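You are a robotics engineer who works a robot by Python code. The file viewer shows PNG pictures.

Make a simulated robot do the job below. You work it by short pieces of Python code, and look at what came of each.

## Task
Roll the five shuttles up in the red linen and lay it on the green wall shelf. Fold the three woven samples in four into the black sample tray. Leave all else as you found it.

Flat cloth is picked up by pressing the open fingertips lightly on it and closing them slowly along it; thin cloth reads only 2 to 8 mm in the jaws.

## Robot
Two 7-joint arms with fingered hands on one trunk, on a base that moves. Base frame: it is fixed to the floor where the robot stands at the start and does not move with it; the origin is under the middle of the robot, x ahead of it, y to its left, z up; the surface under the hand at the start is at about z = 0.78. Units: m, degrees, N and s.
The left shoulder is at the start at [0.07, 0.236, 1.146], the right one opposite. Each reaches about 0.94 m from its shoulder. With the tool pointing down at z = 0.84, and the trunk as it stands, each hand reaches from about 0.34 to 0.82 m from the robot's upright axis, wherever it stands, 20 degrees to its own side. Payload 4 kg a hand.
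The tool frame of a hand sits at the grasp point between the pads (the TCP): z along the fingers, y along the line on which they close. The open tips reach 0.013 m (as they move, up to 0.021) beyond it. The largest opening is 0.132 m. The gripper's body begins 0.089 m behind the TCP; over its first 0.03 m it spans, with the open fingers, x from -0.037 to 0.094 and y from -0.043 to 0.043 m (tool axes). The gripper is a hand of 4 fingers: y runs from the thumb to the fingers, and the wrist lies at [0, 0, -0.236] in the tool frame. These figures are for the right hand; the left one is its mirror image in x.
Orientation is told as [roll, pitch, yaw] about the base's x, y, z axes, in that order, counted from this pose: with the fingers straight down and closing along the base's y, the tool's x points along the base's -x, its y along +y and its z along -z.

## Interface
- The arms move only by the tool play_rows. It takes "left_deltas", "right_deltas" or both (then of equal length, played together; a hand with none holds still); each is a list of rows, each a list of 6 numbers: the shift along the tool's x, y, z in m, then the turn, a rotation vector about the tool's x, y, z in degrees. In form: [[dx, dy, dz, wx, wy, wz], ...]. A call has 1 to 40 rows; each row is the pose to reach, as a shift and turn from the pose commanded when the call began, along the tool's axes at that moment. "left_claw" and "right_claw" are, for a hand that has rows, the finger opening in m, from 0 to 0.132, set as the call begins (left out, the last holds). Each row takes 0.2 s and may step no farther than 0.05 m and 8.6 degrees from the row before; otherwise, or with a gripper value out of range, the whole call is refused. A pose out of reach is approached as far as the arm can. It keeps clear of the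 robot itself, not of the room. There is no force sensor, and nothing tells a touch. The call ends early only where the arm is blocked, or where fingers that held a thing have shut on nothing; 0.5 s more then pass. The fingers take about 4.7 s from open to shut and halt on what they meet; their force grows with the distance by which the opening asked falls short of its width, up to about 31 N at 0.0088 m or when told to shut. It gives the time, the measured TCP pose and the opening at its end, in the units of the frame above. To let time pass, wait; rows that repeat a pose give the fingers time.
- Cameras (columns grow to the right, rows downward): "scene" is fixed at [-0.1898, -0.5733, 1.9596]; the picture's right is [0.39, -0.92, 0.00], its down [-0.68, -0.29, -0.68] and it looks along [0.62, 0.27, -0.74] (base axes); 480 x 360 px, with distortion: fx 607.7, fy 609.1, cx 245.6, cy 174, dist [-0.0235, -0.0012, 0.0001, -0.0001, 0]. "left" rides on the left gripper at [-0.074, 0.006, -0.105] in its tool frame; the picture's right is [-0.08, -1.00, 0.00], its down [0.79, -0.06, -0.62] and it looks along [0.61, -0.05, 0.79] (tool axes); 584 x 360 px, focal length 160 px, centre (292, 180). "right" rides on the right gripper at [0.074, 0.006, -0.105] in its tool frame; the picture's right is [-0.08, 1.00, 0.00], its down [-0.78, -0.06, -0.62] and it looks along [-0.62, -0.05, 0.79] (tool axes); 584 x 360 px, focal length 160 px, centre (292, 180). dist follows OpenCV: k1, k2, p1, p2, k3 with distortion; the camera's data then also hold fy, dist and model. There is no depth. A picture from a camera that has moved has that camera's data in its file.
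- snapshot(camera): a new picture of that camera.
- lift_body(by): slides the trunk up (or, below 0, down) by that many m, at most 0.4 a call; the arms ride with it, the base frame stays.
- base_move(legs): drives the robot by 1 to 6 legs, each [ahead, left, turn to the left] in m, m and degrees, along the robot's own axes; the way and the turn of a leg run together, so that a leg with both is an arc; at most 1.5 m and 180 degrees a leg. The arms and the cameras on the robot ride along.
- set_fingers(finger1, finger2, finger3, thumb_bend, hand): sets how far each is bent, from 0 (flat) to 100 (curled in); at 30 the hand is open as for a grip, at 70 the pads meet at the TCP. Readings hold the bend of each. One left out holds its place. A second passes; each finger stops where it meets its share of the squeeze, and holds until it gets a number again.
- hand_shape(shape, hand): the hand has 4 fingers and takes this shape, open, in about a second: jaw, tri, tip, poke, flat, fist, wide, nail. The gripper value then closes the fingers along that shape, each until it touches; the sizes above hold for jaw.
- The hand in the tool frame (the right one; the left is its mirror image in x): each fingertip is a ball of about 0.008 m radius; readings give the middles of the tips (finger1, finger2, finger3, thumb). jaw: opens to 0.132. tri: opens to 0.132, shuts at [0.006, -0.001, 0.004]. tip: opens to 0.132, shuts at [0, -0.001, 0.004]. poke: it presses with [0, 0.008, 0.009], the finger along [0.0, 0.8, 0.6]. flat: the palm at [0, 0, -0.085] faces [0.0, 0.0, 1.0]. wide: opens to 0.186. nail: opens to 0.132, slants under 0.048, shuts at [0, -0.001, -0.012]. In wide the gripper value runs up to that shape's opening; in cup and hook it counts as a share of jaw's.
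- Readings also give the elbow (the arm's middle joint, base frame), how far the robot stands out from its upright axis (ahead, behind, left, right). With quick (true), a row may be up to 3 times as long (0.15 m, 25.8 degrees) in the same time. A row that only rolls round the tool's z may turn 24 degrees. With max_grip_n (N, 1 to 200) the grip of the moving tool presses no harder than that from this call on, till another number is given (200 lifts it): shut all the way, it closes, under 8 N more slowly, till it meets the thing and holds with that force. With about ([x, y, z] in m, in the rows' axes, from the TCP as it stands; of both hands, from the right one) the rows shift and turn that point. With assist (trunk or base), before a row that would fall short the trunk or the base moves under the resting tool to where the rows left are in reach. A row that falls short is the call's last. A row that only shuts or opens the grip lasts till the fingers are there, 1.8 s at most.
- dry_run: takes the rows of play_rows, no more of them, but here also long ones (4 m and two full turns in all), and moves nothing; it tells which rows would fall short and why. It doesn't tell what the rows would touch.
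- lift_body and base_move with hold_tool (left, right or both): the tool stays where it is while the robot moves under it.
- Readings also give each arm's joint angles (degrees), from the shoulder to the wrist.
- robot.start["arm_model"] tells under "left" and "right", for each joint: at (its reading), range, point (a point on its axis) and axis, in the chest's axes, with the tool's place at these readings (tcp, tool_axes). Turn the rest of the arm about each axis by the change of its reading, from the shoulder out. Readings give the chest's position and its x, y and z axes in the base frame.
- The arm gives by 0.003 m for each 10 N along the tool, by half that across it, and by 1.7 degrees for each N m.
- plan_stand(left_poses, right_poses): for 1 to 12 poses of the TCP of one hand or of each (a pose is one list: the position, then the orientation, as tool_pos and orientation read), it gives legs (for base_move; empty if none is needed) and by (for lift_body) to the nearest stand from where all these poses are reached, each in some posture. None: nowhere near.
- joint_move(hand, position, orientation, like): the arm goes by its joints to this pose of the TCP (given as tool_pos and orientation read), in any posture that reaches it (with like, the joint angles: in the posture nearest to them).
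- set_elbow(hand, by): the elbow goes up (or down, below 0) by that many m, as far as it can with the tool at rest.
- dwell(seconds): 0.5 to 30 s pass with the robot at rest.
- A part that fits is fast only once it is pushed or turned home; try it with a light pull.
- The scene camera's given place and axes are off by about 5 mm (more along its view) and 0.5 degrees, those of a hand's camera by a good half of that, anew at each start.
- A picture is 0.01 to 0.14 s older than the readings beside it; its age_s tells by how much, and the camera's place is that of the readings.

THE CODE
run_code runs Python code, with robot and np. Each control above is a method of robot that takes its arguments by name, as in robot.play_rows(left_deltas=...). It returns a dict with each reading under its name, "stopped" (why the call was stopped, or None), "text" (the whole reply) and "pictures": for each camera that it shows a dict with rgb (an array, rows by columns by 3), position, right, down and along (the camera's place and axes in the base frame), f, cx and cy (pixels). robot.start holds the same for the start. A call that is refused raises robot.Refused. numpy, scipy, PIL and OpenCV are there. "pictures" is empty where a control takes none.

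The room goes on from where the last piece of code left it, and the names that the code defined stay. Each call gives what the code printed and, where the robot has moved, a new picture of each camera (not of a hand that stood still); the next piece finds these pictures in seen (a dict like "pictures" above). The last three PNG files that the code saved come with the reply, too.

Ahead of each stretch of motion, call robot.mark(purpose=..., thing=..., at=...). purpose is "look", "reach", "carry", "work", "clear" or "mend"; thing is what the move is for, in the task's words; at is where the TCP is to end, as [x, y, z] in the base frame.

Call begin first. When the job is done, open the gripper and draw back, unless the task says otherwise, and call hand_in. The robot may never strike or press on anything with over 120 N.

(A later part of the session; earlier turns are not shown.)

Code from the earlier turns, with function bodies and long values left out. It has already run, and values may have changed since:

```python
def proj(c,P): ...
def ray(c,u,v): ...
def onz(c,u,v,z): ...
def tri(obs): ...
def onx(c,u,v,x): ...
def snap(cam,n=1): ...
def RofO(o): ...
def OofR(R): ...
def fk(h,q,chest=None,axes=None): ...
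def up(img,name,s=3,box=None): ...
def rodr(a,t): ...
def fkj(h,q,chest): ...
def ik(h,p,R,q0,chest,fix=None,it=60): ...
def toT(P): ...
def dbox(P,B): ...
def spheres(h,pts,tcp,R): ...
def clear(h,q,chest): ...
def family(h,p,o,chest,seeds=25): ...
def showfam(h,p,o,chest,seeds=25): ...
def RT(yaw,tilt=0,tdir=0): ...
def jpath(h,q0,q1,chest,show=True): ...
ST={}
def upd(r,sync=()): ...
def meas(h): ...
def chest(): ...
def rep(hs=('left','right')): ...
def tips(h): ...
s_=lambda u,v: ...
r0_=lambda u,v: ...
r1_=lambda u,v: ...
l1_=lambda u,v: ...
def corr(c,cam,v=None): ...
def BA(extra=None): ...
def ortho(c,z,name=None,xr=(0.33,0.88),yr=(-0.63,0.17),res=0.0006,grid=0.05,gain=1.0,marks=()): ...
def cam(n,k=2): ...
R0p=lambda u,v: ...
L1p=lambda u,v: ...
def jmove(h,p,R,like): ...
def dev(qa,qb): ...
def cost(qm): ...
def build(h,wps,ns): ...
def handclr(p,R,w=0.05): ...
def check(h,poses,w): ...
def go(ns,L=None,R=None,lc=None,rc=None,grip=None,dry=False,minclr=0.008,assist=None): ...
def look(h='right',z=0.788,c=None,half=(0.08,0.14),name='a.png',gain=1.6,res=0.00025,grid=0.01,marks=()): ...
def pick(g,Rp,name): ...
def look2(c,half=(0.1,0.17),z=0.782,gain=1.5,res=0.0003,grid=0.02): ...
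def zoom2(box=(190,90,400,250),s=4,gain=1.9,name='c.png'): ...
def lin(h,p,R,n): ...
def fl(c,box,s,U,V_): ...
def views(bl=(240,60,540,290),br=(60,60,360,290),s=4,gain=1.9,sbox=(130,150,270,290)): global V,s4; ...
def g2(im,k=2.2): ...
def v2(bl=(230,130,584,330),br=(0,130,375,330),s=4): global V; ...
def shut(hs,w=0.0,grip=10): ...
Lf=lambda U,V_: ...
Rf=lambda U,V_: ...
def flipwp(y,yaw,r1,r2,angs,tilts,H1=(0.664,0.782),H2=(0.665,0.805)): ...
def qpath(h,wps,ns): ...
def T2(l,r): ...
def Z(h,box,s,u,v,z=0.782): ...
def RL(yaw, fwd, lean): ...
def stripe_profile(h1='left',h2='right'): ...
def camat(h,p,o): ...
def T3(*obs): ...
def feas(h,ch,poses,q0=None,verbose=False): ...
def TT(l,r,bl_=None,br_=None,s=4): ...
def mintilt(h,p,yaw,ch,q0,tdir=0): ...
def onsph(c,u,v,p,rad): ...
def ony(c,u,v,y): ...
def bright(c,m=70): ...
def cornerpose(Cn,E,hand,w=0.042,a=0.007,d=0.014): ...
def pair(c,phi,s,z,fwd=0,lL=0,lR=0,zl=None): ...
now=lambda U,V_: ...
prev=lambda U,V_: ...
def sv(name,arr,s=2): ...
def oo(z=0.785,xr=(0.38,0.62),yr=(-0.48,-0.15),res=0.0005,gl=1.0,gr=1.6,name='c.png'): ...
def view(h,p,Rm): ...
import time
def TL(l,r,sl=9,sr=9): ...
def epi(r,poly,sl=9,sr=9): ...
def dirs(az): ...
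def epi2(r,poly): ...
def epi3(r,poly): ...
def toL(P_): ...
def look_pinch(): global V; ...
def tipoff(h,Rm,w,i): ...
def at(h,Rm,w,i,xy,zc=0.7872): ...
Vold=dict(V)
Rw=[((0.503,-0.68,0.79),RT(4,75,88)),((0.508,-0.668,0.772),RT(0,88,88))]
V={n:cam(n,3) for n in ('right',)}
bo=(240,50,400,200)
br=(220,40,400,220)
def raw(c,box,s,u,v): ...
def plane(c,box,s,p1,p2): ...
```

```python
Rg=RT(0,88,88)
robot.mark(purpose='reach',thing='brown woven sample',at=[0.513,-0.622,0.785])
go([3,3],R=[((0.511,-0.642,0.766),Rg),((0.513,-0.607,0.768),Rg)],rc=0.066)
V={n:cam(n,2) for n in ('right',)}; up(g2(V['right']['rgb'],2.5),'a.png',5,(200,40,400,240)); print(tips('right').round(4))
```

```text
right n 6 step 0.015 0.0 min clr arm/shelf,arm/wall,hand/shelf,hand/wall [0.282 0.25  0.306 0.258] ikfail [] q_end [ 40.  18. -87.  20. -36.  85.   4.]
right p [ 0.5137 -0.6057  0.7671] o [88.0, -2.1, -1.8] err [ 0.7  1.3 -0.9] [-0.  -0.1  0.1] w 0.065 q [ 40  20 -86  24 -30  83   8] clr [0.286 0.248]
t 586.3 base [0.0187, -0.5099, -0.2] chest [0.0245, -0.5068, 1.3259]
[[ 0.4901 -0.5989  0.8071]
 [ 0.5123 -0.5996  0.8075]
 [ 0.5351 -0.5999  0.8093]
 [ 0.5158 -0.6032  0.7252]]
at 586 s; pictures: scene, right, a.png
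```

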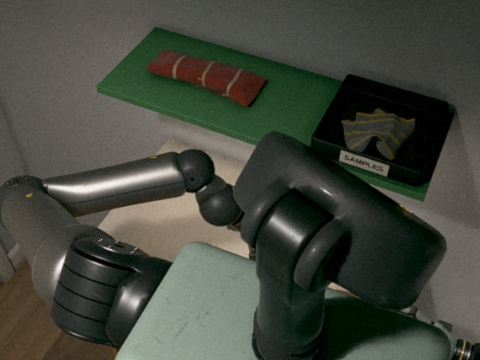

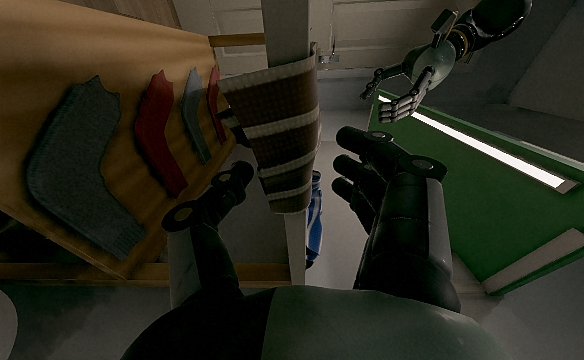

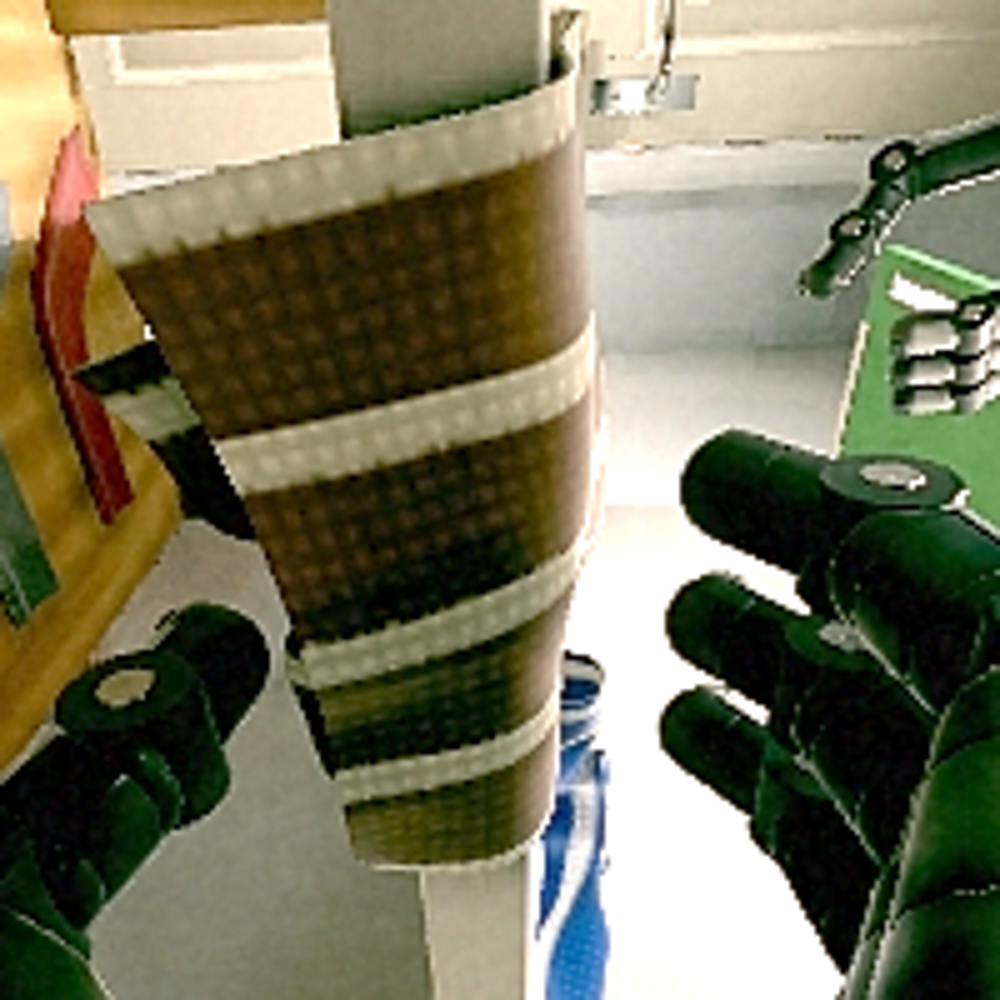

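```python
b2=(200,40,400,240)
print('bottom edge stripe',T3(raw(Vold['right'],bo,6,222,452),raw(V['right'],b2,5,295,668)))
print('top s7',T3(raw(Vold['right'],bo,6,237,467),raw(V['right'],b2,5,305,670)))
print('B',T3(raw(Vold['right'],bo,6,221,240),raw(V['right'],b2,5,73,375)))
Rw=[((0.513,-0.608,0.772),Rg),((0.513,-0.614,0.777),Rg),((0.513,-0.618,0.783),Rg),((0.513,-0.621,0.787),Rg)]
go([2,2,2,3],R=Rw,rc=0.02)
V={n:cam(n,2) for n in ('right',)}; up(g2(V['right']['rgb'],2.5),'a.png',5,b2); print(tips('right').round(4))
```

```text
bottom edge stripe (array([ 0.5016, -0.626 ,  0.7426]), array([0.0012, 0.0012]))
top s7 (array([ 0.5067, -0.6194,  0.742 ]), array([0.0009, 0.0009]))
B (array([ 0.4656, -0.6168,  0.7221]), array([0.001, 0.001]))
  right n 9 step 0.004 0.0 min clr arm/shelf,arm/wall,hand/shelf,hand/wall [0.293 0.249 0.29  0.258] ikfail [] q_end [ 40.  26. -82.  33. -38.  78.   4.]
right p [ 0.5139 -0.6205  0.7862] o [88.0, -2.1, -1.8] err [ 0.9  0.5 -0.8] [-0.  -0.1  0.1] w 0.0215 q [ 40  26 -83  33 -37  79   5] clr [0.301 0.247]
t 588.5 base [0.0187, -0.5099, -0.2] chest [0.0245, -0.5071, 1.3259]
[[ 0.4908 -0.6137  0.8034]
 [ 0.513  -0.6149  0.8042]
 [ 0.5368 -0.6154  0.8044]
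 [ 0.5152 -0.6181  0.7668]]
at 589 s; pictures: scene, right, a.png
```

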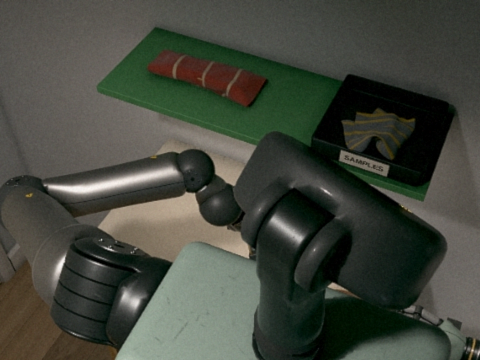

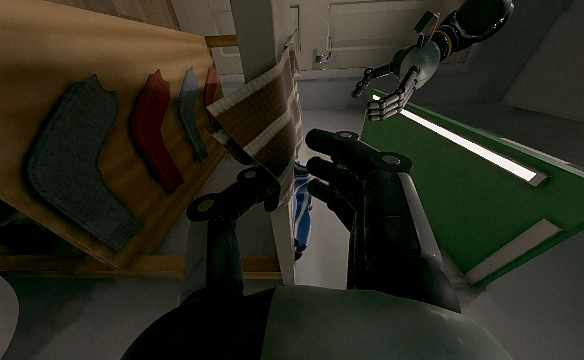

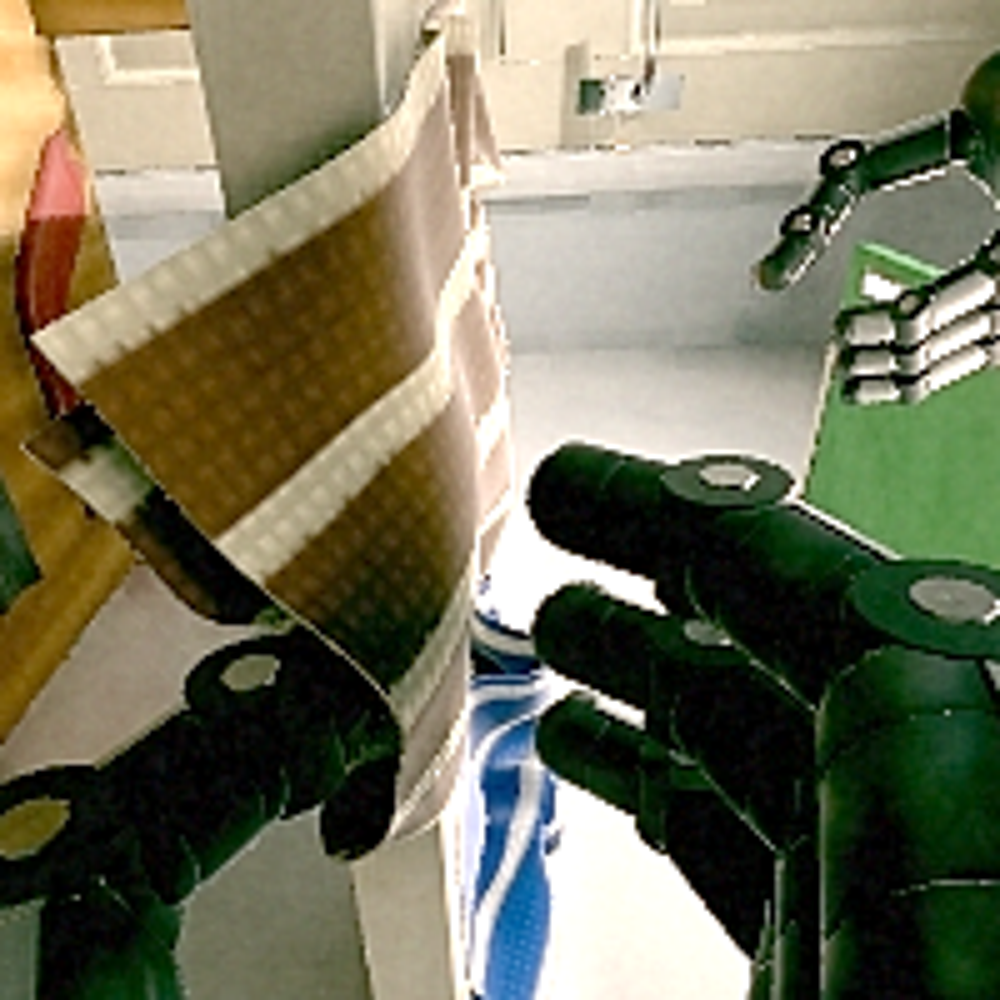

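```python
go([1],R=[((0.513,-0.621,0.787),Rg)],grip=10)
r=upd(robot.set_fingers(finger1=68,finger2=82,finger3=68,thumb_bend=76,hand='right')); print(r['text'][:300]); print(ST['right_bend'],ST['right_fingertips'])
V={n:cam(n,2) for n in ('right',)}; up(g2(V['right']['rgb'],2.5),'a.png',5,b2)
```

```text
right n 1 step 0.000 0.0 min clr arm/shelf,arm/wall,hand/shelf,hand/wall [0.306 0.249 0.296 0.258] ikfail [] q_end [ 40.  26. -82.  33. -37.  78.   5.]
right p [ 0.5139 -0.6204  0.7863] o [88.0, -2.1, -1.8] err [ 0.9  0.6 -0.7] [-0.  -0.1  0.1] w 0.0217 q [ 40  26 -83  33 -37  79   5] clr [0.301 0.247]
t 588.8 base [0.0187, -0.5099, -0.2] chest [0.0245, -0.5071, 1.3259]
t: 589.7
left_tool_pos: [0.5427, -0.3016, 0.9507]
left_orientation: [25.1, 27.0, -145.9]
left_gripper_width: 0.0498
left_shape: jaw
left_bend: [55.0, 55.0, 55.0, 55.0]
left_fingertips: [[-0.0229, 0.0325, 0.0047], [-0.0001, 0.0326, 0.0049], [0.0228, 0.0328, 0.0054], [-0.0004, -0.0335, 0.0016]]
left_j
[68.0, 70.0, 68.0, 69.0] [[0.023, 0.0128, 0.0046], [-0.0003, 0.0093, 0.0019], [-0.023, 0.0119, 0.0048], [0.0003, -0.0081, 0.0011]]
at 590 s; pictures: scene, right, a.png
```

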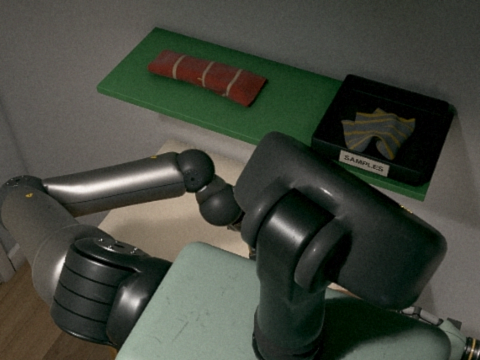

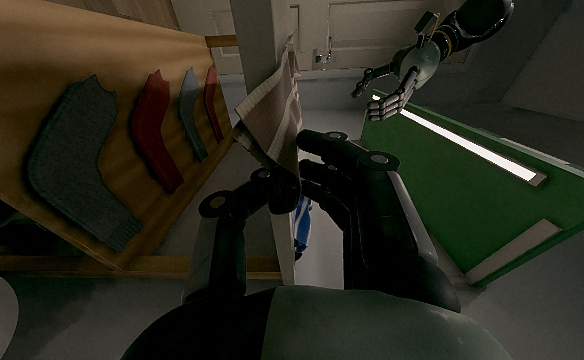

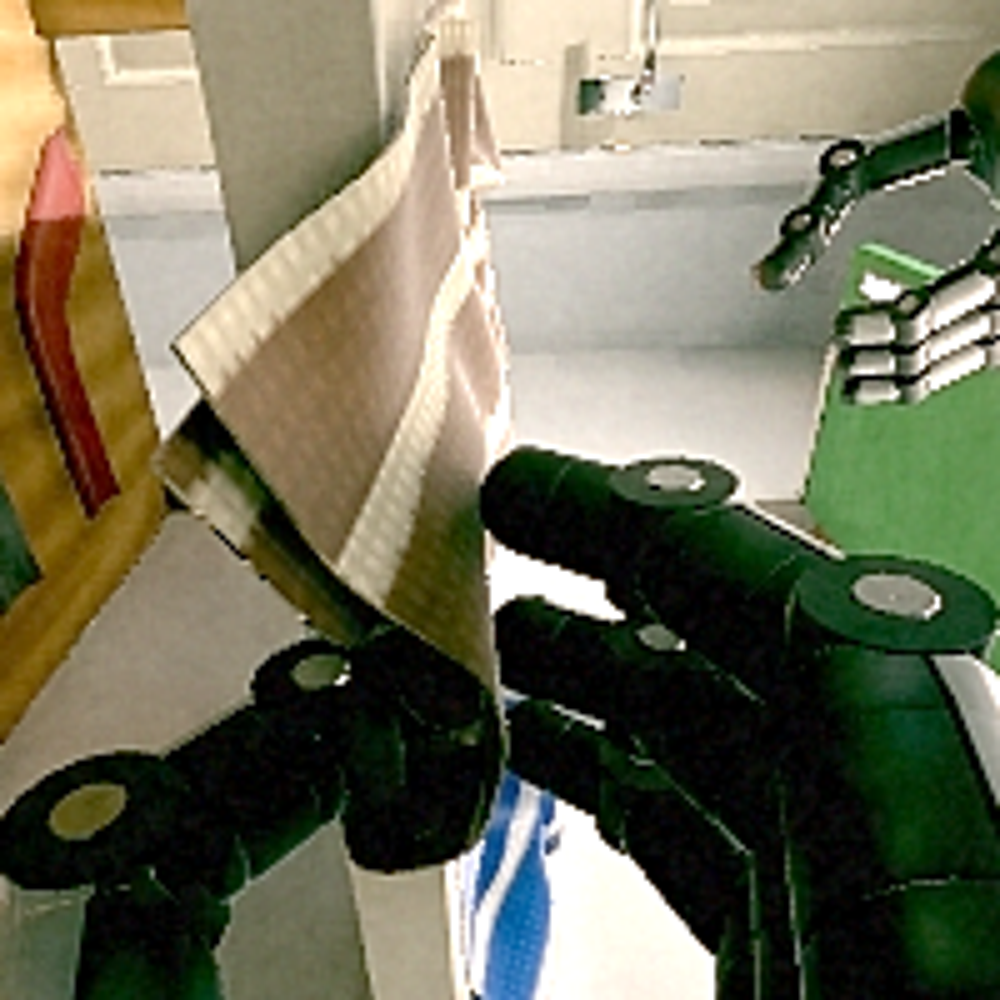

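```python
Rw=[((0.508,-0.605,0.85),RT(-6,76,84)),((0.495,-0.54,0.945),RT(-30,55,60))]
Lw=[((0.52,-0.285,0.95),RT(204,37,-14)),((0.485,-0.26,0.95),RT(198,38,-18))]
robot.mark(purpose='carry',thing='brown woven sample',at=[0.495,-0.54,1.08])
go([5,8],L=Lw,R=Rw)
r=upd(robot.lift_body(by=0.135),sync=('left','right')); rep()
time.sleep(1.0)
V={n:cam(n,2) for n in ('left','right')}
up(g2(V['left']['rgb'],1.5)[::-1,::-1],'a.png',2); up(g2(V['right']['rgb'],2.2),'b.png',3,(0,0,400,300))
```

```text
left n 13 step 0.008 1.0 min clr arm/shelf,arm/wall,hand/shelf,hand/wall [0.089 0.286 0.084 0.229] ikfail [] q_end [ 31.  76. -56. 136. -40. -41.  48.]
  right n 13 step 0.019 5.4 min clr arm/shelf,arm/wall,hand/shelf,hand/wall [0.122 0.25  0.113 0.259] ikfail [] q_end [ 15.  45. -39. 122. -41. -22.  52.]
left p [ 0.4852 -0.2587  0.9501] o [24.8, 29.8, -155.2] err [0.2 1.3 0.1] [-0.1  0.   0.1] w 0.0499 q [ 30  77 -55 136 -39 -42  47] clr [0.138 0.347]
right p [ 0.4958 -0.5391  0.9442] o [55.0, 0.1, -29.8] err [ 0.8  0.9 -0.8] [0.  0.1 0.2] w 0.0138 q [ 16  46 -40 121 -40 -22  51] clr [0.12  0.305]
t 593.5 base [0.0187, -0.5099, -0.2] chest [0.0235, -0.5069, 1.3253]
left p [ 0.4855 -0.2586  1.0833] o [24.8, 29.7, -155.2] err [0. 0. 0.] [0. 0. 0.] w 0.0499 q [ 30  77 -56 136 -38 -42  47] clr [0.107 0.346]
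right p [ 0.4954 -0.5387  1.0774] o [55.0, 0.2, -29.8] err [0. 0. 0.] [0. 0. 0.] w 0.0138 q [ 16  46 -40 121 -40 -22  51] clr [0.066 0.306]
t 595.8 base [0.0186, -0.5099, -0.2] chest [0.0237, -0.5067, 1.4602]
at 597 s; pictures: scene, right, left, a.png, b.png
```

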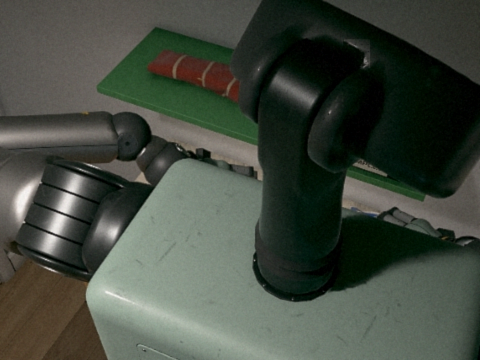

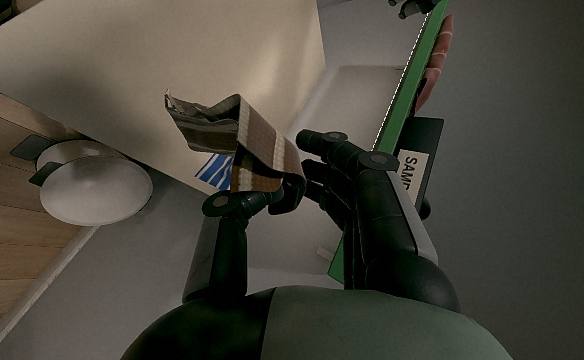

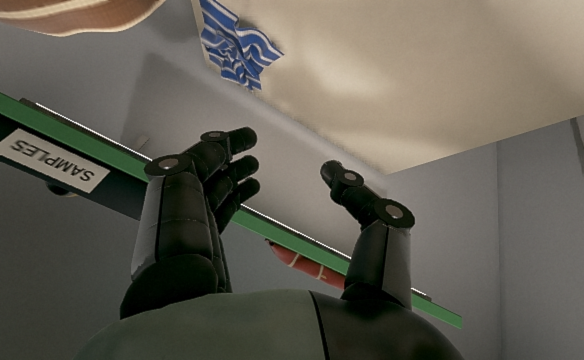

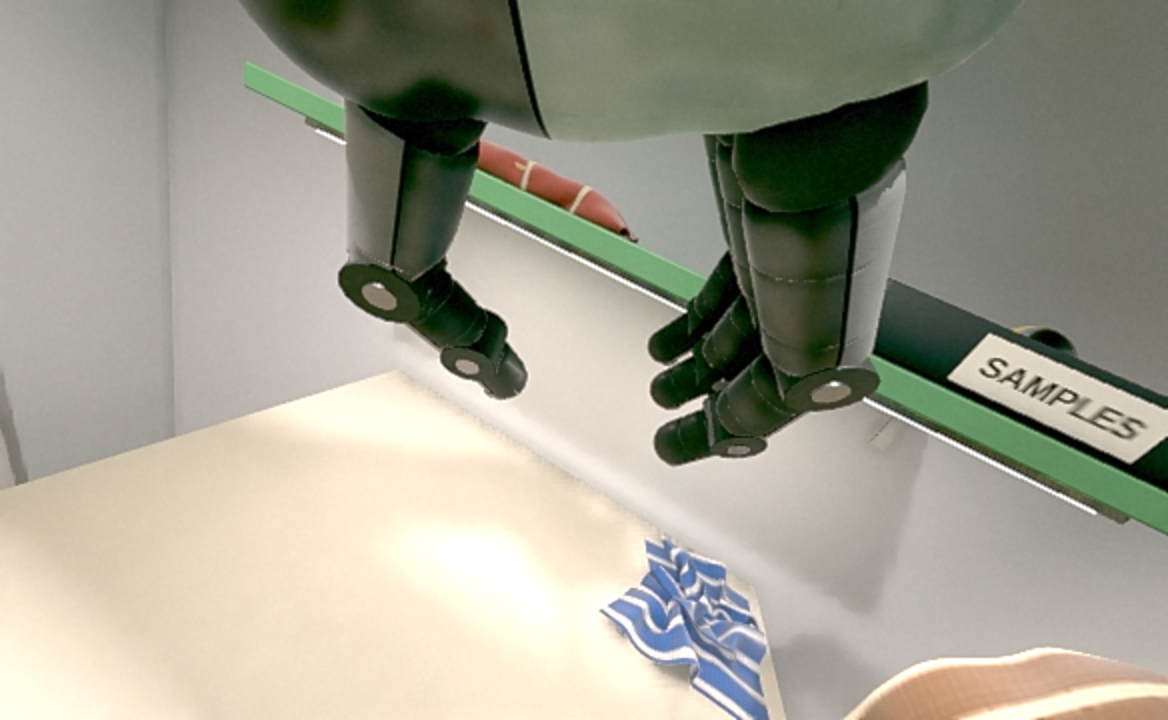

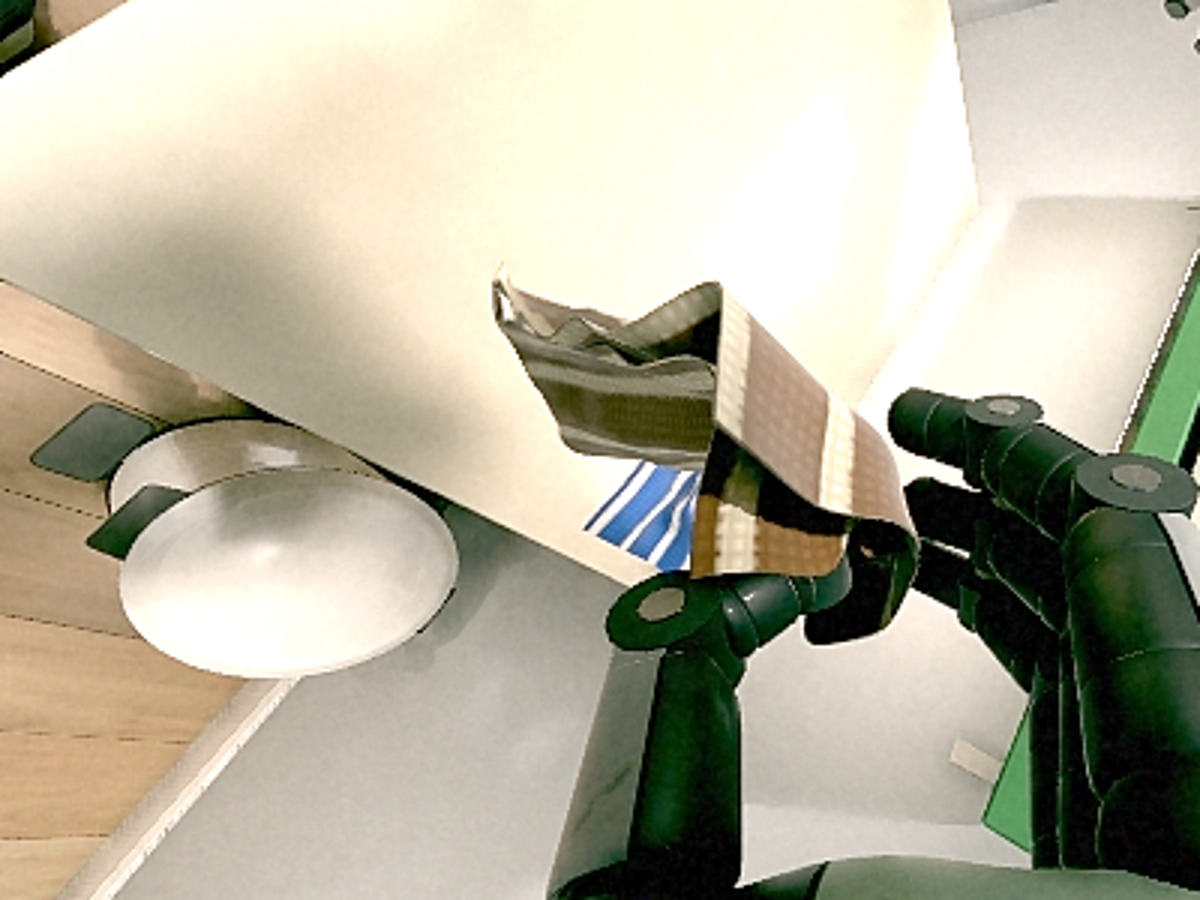

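```python
Lw=[((0.505,-0.33,1.235),RT(190,52,-14)),((0.60,-0.44,1.295),RT(184,44,-8)),((0.70,-0.49,1.255),RT(180,27,-3))]
robot.mark(purpose='mend',thing='gray woven sample',at=[0.725,-0.497,1.18])
go([7,5,6],L=Lw,lc=0.04,dry=True)
```

```text
left n 18 step 0.037 4.0 min clr arm/shelf,arm/wall,hand/shelf,hand/wall [0.105 0.108 0.04  0.073] ikfail [3, 4, 5, 6, 7, 8] q_end [103.  12. -96.  79. -78. -11.  67.]
DRY: left hand would fall short: row 4, 5, 6, 7, 8, 9 (row 4: joint 4 at its end (1 is at the shoulder); short by 0.011 m and 1.0 degrees; another posture of the arm reaches the last pose; with assist the robot looks for a place from which the rows are in reach)
left fingertips at the last pose, as now bent (base frame): [[0.681, -0.525, 1.242], [0.701, -0.524, 1.252], [0.722, -0.524, 1.263], [0.701, -0.457, 1.253]]
at 598 s; pictures: scene
```

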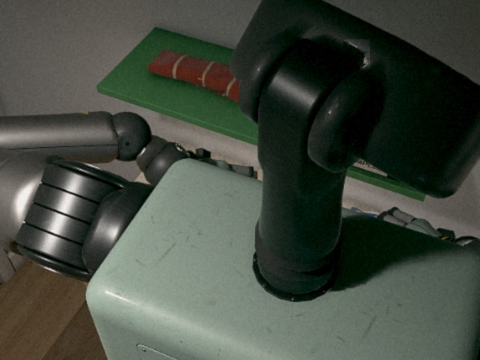

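```python
Lw=[((0.495,-0.36,1.14),RT(192,36,-10)),((0.52,-0.42,1.235),RT(187,40,-4)),((0.60,-0.465,1.285),RT(183,38,-2)),((0.70,-0.49,1.255),RT(180,27,-3))]
Rw=[((0.493,-0.59,1.075),RT(-36,53,54)),((0.49,-0.62,1.072),RT(-42,52,48)),None,None]
go([4,4,4,5],L=Lw,R=Rw,lc=0.04,dry=True)
```

```text
left n 17 step 0.038 3.2 min clr arm/shelf,arm/wall,hand/shelf,hand/wall [0.102 0.108 0.04  0.073] ikfail [] q_end [ 108.   11. -104.   80.  -72.   -5.   70.]
  right n 17 step 0.017 2.1 min clr arm/shelf,arm/wall,hand/shelf,hand/wall [0.066 0.305 0.048 0.272] ikfail [] q_end [  6.  57. -34. 128. -32. -26.  56.]
at 598 s; pictures: scene
```

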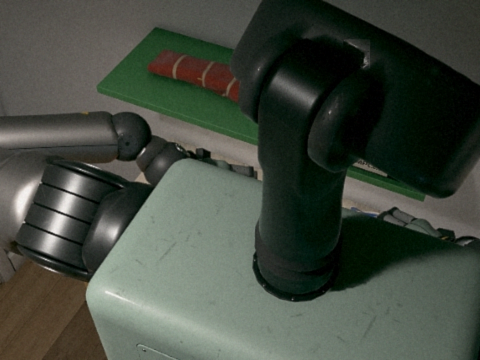

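```python
go([4,4,4],L=Lw[:3],R=Rw[:3],lc=0.04)
Va=cam('left',3)
go([6],L=[((0.705,-0.492,1.235),RT(180,24,-3))])
V={n:cam(n,3) for n in ('left',)}
ba=(170,150,420,360); bl=(150,130,430,360)
up(g2(Va['rgb'],1.8)[::-1,::-1],'a.png',4,ba); up(g2(V['left']['rgb'],1.8)[::-1,::-1],'b.png',4,bl)
```

```text
left n 12 step 0.038 3.1 min clr arm/shelf,arm/wall,hand/shelf,hand/wall [0.102 0.224 0.041 0.174] ikfail [] q_end [ 114.   20. -101.  115.  -79.  -18.   98.]
  right n 12 step 0.017 2.1 min clr arm/shelf,arm/wall,hand/shelf,hand/wall [0.066 0.305 0.048 0.272] ikfail [] q_end [  6.  57. -34. 128. -32. -26.  56.]
left p [ 0.5995 -0.4669  1.2853] o [3.9, 37.9, -175.5] err [-0.5 -1.9  0.3] [ 0.  -0.1  0.2] w 0.0399 q [ 125   17 -114  117  -68  -14  102] clr [0.134 0.228]
right p [ 0.4903 -0.6203  1.0732] o [52.0, -0.2, -42.5] err [ 0.3 -0.3  1.2] [-0.1 -0.1 -0.5] w 0.0138 q [  6  56 -34 128 -31 -27  56] clr [0.099 0.32 ]
t 601.7 base [0.0187, -0.5099, -0.2] chest [0.0245, -0.5091, 1.461]
  left n 6 step 0.029 3.4 min clr arm/shelf,arm/wall,hand/shelf,hand/wall [0.087 0.099 0.021 0.068] ikfail [] q_end [ 114.    7. -118.   79.  -61.    6.   74.]
left p [ 0.7043 -0.4933  1.2361] o [1.1, 24.2, -179.8] err [-0.7 -1.3  1.1] [ 0.2 -0.2  0. ] w 0.0399 q [ 114    7 -118   80  -62    5   74] clr [0.093 0.103]
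t 603.9 base [0.0187, -0.5099, -0.2] chest [0.0251, -0.5092, 1.4606]
at 604 s; pictures: scene, right, left, a.png, b.png
```

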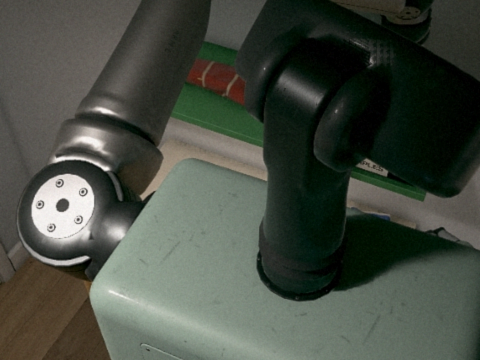

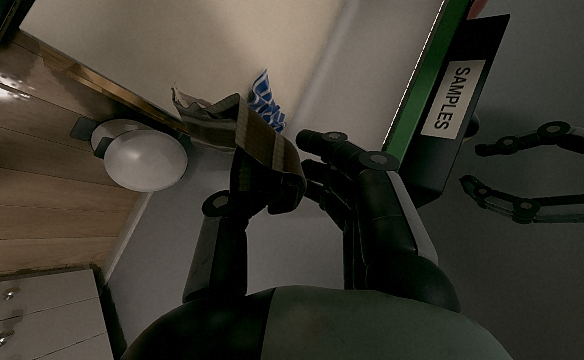

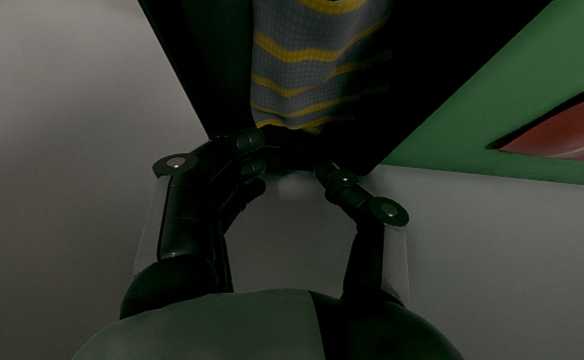

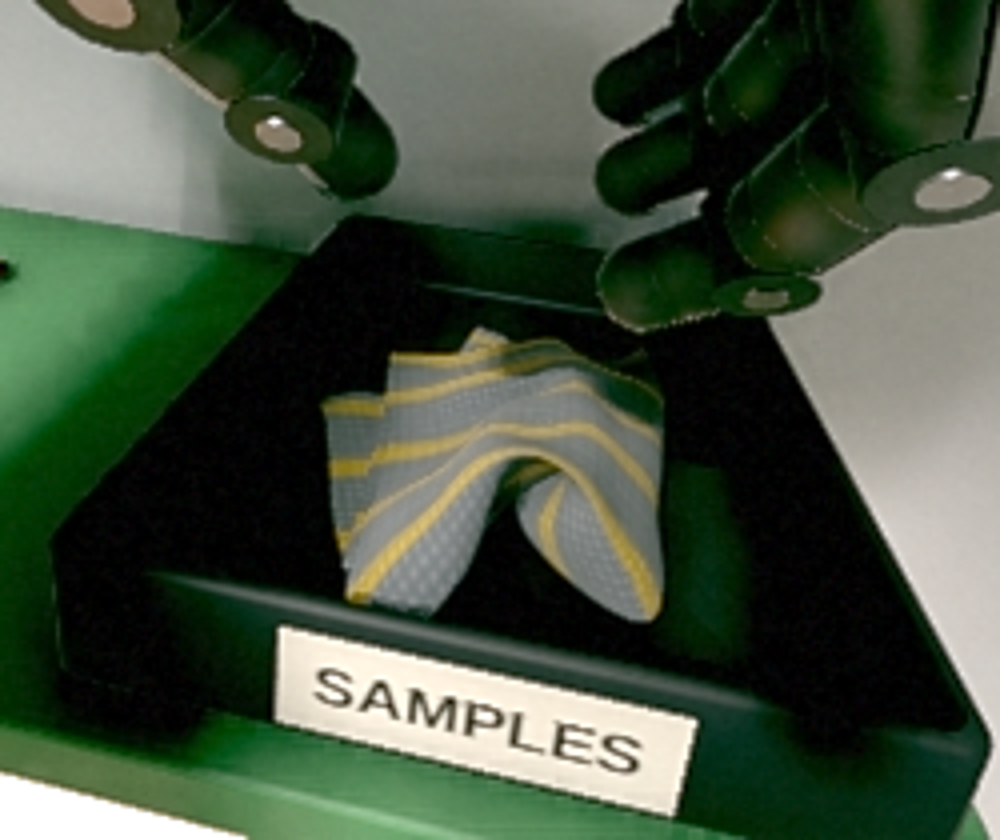

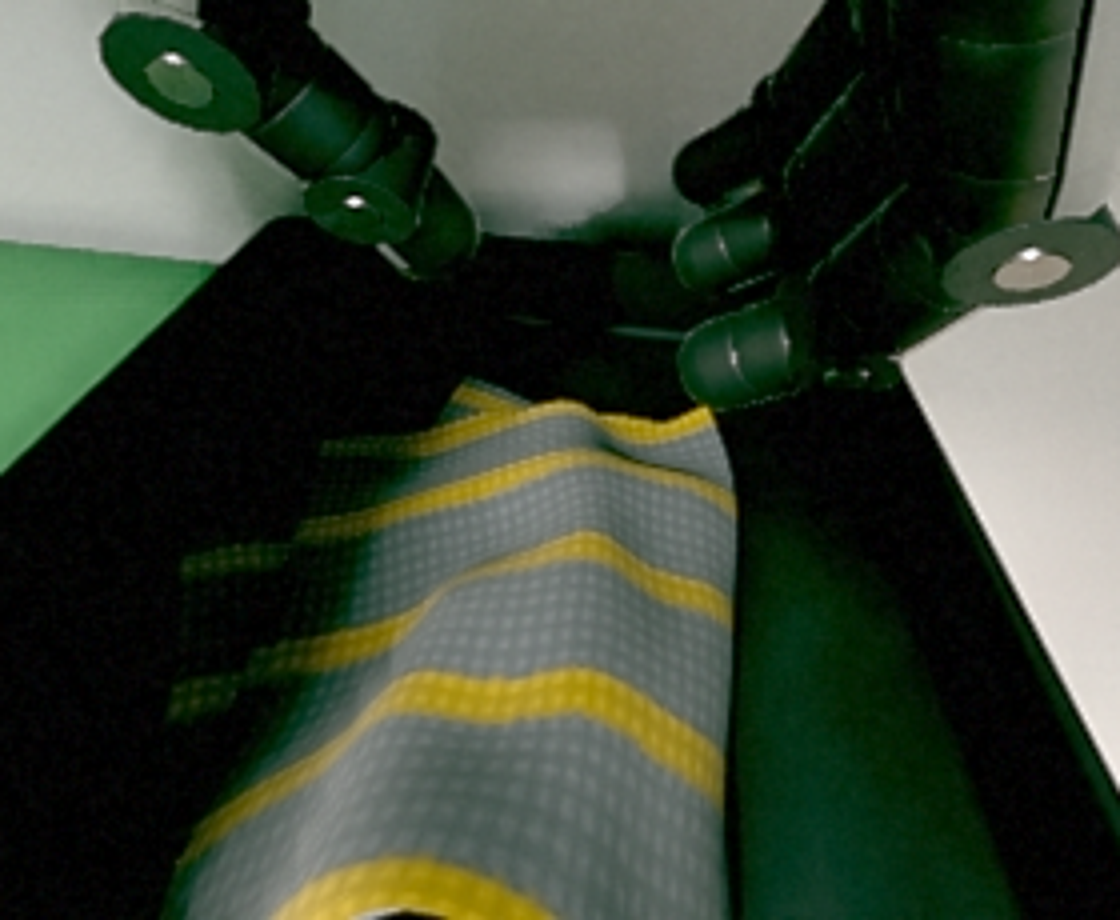

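```python
for nm,a,b in [('s1 crest',(548,343),(565,408)),('s2 crest',(560,368),(585,457)),('s3 crest',(575,388),(588,545)),('s4 crest',(578,428),(575,680)),('s4 left',(500,430),(415,690)),('s5',(530,452),(410,880)),('top corner',(388,355),(322,442)),('inner corner',(481,327),(468,377)),('outer corner',(321,403),(182,556)),('fold corner',(645,352),(708,406))]:
    print(nm,T3(fl(Va,ba,4,*a),fl(V['left'],bl,4,*b)))
```

```text
s1 crest (array([ 0.7347, -0.4926,  1.1586]), array([0.0005, 0.0005]))
s2 crest (array([ 0.7188, -0.4986,  1.1578]), array([0.0012, 0.0012]))
s3 crest (array([ 0.6799, -0.5002,  1.1775]), array([0.0005, 0.0005]))
s4 crest (array([ 0.6525, -0.4991,  1.1833]), array([0.0001, 0.0001]))
s4 left (array([ 0.6496, -0.4742,  1.1809]), array([0.0007, 0.0007]))
s5 (array([ 0.6238, -0.4822,  1.1971]), array([0.001, 0.001]))
top corner (array([ 0.7246, -0.4226,  1.1475]), array([0.0005, 0.0005]))
inner corner (array([ 0.7508, -0.4608,  1.1519]), array([0., 0.]))
outer corner (array([ 0.6861, -0.4054,  1.15  ]), array([0.0001, 0.0001]))
fold corner (array([ 0.7421, -0.5364,  1.1566]), array([0.0002, 0.0002]))
at 604 s; pictures: none, as the robot has not moved
```

```python
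pg=np.array([0.703,-0.497,1.1675]); Rg=RT(180,8,-3)
robot.mark(purpose='mend',thing='gray woven sample',at=pg.round(3).tolist())
go([4,3],L=[(pg+[0,0,0.025],RT(180,11,-3)),(pg,Rg)],lc=0.037,minclr=-1)
shut(['left'],0.0,6)
go([4],L=[((0.697,-0.495,1.215),RT(180,14,-3))],minclr=-1)
V={n:cam(n,3) for n in ('left',)}
up(g2(V['left']['rgb'],2.5)[::-1,::-1],'b.png',4,bl)
```

```text
left n 7 step 0.014 4.4 min clr arm/shelf,arm/wall,hand/shelf,hand/wall [0.027 0.077 0.    0.068] ikfail [] q_end [ 106.   -4. -124.   55.  -65.   25.   62.]
left p [ 0.7033 -0.4984  1.1682] o [0.3, 7.9, 179.9] err [ 0.3 -1.4  0.7] [ 0.1  0.1 -0.1] w 0.0375 q [ 105   -3 -122   55  -66   24   62] clr [0.032 0.079]
t 606.1 base [0.0187, -0.5099, -0.2] chest [0.0253, -0.5097, 1.4606]
left p [ 0.7032 -0.4981  1.1685] o [0.3, 7.9, 179.9] err [ 0.2 -1.1  1. ] [ 0.1  0.1 -0.1] w 0.0 q [ 105   -3 -122   55  -66   24   62] clr [0.032 0.079]
t 608.8 base [0.0187, -0.5099, -0.2] chest [0.0251, -0.5094, 1.4606]
[[-0.0226, 0.0047, 0.005], [-0.0001, 0.0062, 0.006], [0.0235, 0.0041, 0.0049], [-0.0003, -0.0138, 0.004]]
  left n 4 step 0.016 2.1 min clr arm/shelf,arm/wall,hand/shelf,hand/wall [0.034 0.079 0.    0.073] ikfail [] q_end [ 111.    2. -118.   68.  -66.   17.   67.]
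left p [ 0.697  -0.4966  1.2152] o [0.8, 14.0, 180.0] err [ 0.  -1.6  0.2] [-0.1 -0.  -0.1] w 0.0 q [ 111    2 -119   68  -65   17   68] clr [0.077 0.094]
t 610.1 base [0.0187, -0.5099, -0.2] chest [0.0254, -0.5092, 1.4611]
at 610 s; pictures: scene, left, b.png
```

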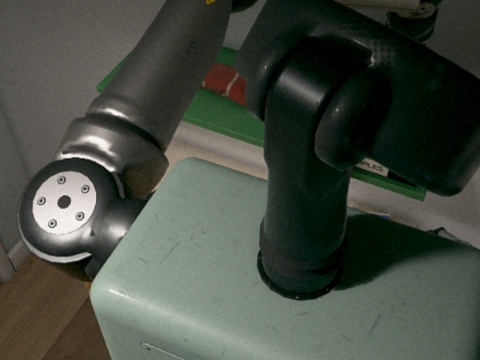

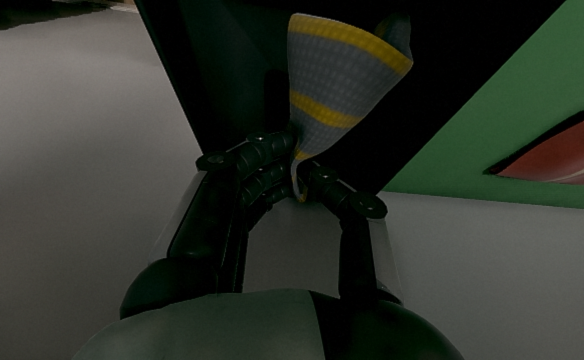

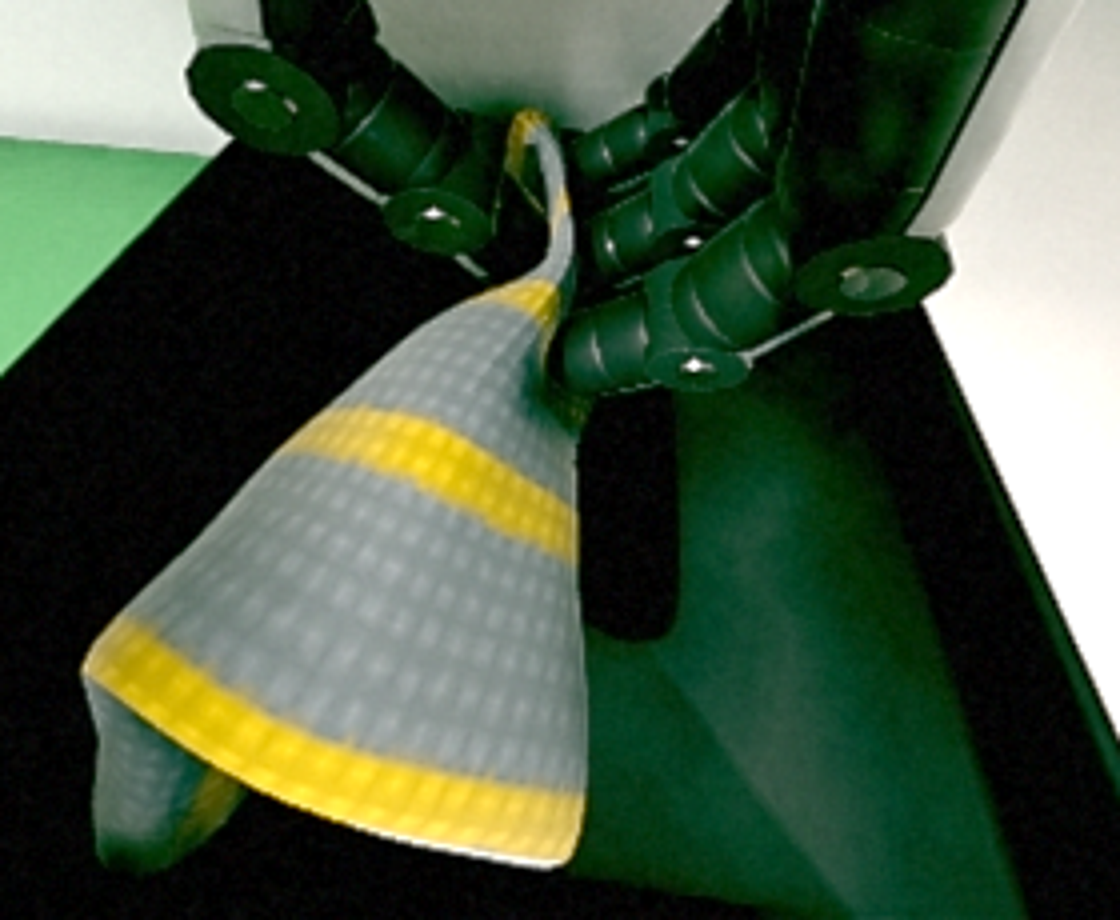

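```python
import time
rep()
for h in ('left','right'): V[h]=cam(h)
V['scene']=cam('scene')
up(g2(V['left']['rgb'],1.6)[::-1,::-1],'a.png',2)
up(g2(V['right']['rgb'],1.6)[::-1,::-1],'b.png',2)
up(V['scene']['rgb'],'c.png',2)
print(ST['left_fingertips'],ST['right_fingertips'])
```

```text
left p [ 0.697  -0.4966  1.2152] o [0.8, 14.0, 180.0] err [ 0.  -1.6  0.2] [-0.1 -0.  -0.1] w 0.0 q [ 111    2 -119   68  -65   17   68] clr [0.077 0.094]
right p [ 0.4906 -0.6201  1.0735] o [52.0, -0.2, -42.5] err [ 0.6 -0.1  1.5] [-0.1 -0.1 -0.5] w 0.0138 q [  6  56 -34 128 -31 -27  56] clr [0.098 0.319]
t 610.1 base [0.0187, -0.5099, -0.2] chest [0.0254, -0.5092, 1.4611]
[[-0.0226, 0.0047, 0.005], [-0.0001, 0.0062, 0.006], [0.0235, 0.0041, 0.0049], [-0.0003, -0.0138, 0.004]] [[0.0234, 0.0112, 0.0046], [-0.0001, 0.0126, 0.0022], [-0.0231, 0.0114, 0.0045], [0.0001, -0.0063, 0.0008]]
at 610 s; pictures: a.png, b.png, c.png
```

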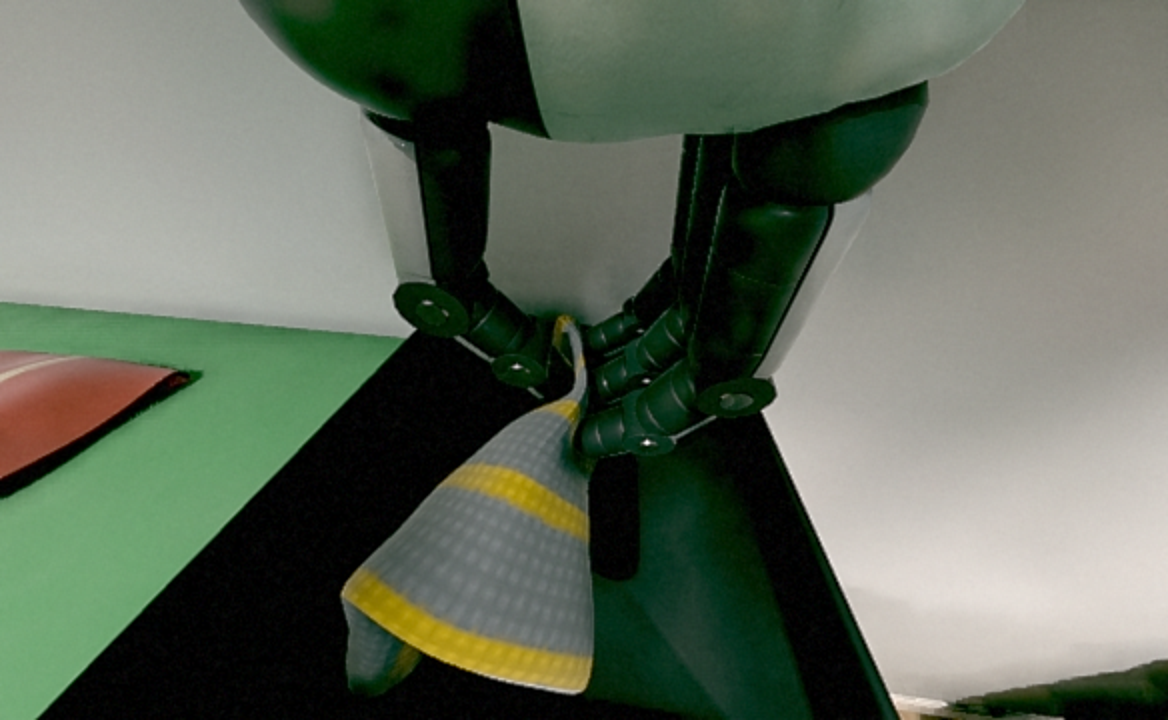

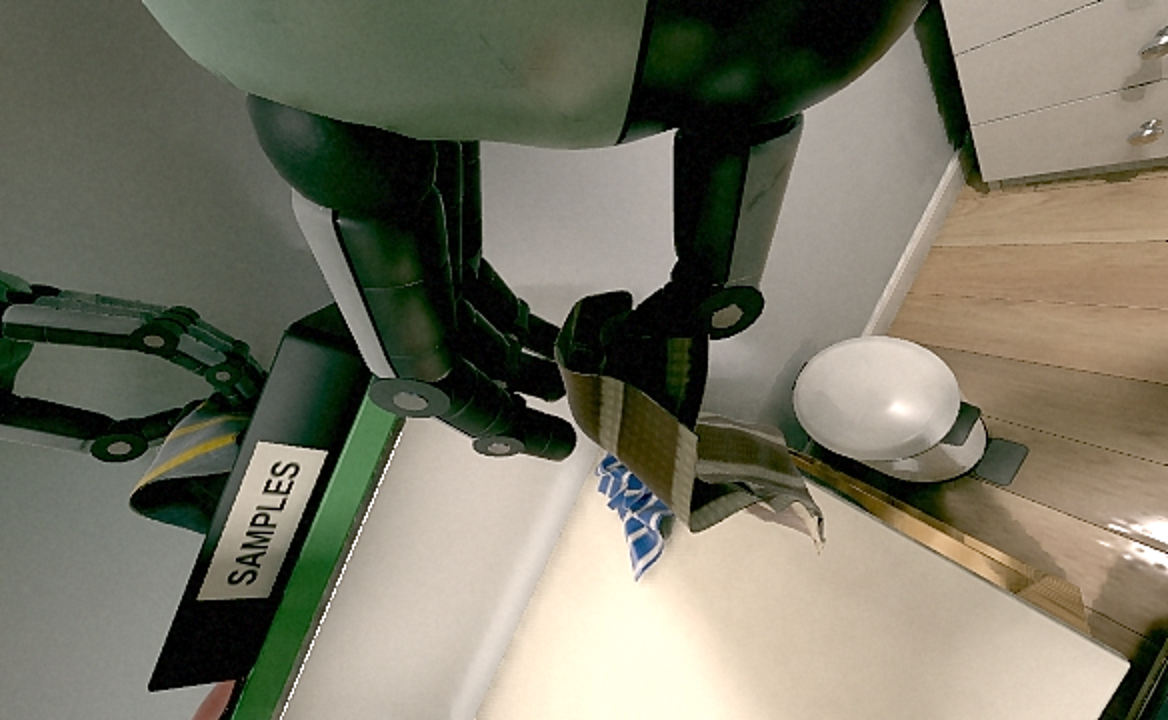

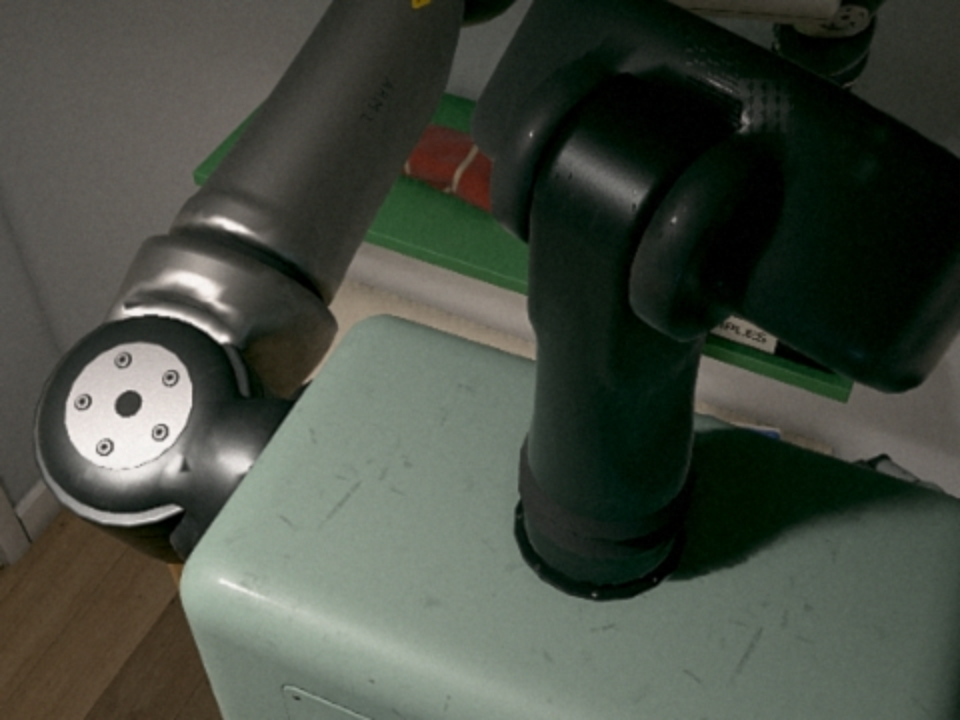

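```python
robot.mark(purpose='mend',thing='gray woven sample',at=[0.665,-0.49,1.35])
L=[((0.69,-0.495,1.28),RT(180,21,-4)),((0.665,-0.49,1.35),RT(180,32,-6))]
go([3,3],L=L)
for h in ('left','right'): V[h]=cam(h)
up(g2(V['left']['rgb'],1.6)[::-1,::-1],'a.png',2)
up(g2(V['right']['rgb'],1.6)[::-1,::-1],'b.png',2)
```

```text
left n 6 step 0.031 4.7 min clr arm/shelf,arm/wall,hand/shelf,hand/wall [0.084 0.095 0.018 0.078] ikfail [] q_end [ 126.   14. -111.   94.  -67.    3.   81.]
left p [ 0.6642 -0.4918  1.3508] o [3.5, 31.7, -178.9] err [-0.8 -1.8  0.8] [0.2 0.1 0.2] w 0.0 q [ 126   14 -110   95  -67    3   82] clr [0.201 0.154]
t 611.9 base [0.0186, -0.5099, -0.2] chest [0.0246, -0.5089, 1.461]
at 612 s; pictures: scene, left, a.png, b.png
```

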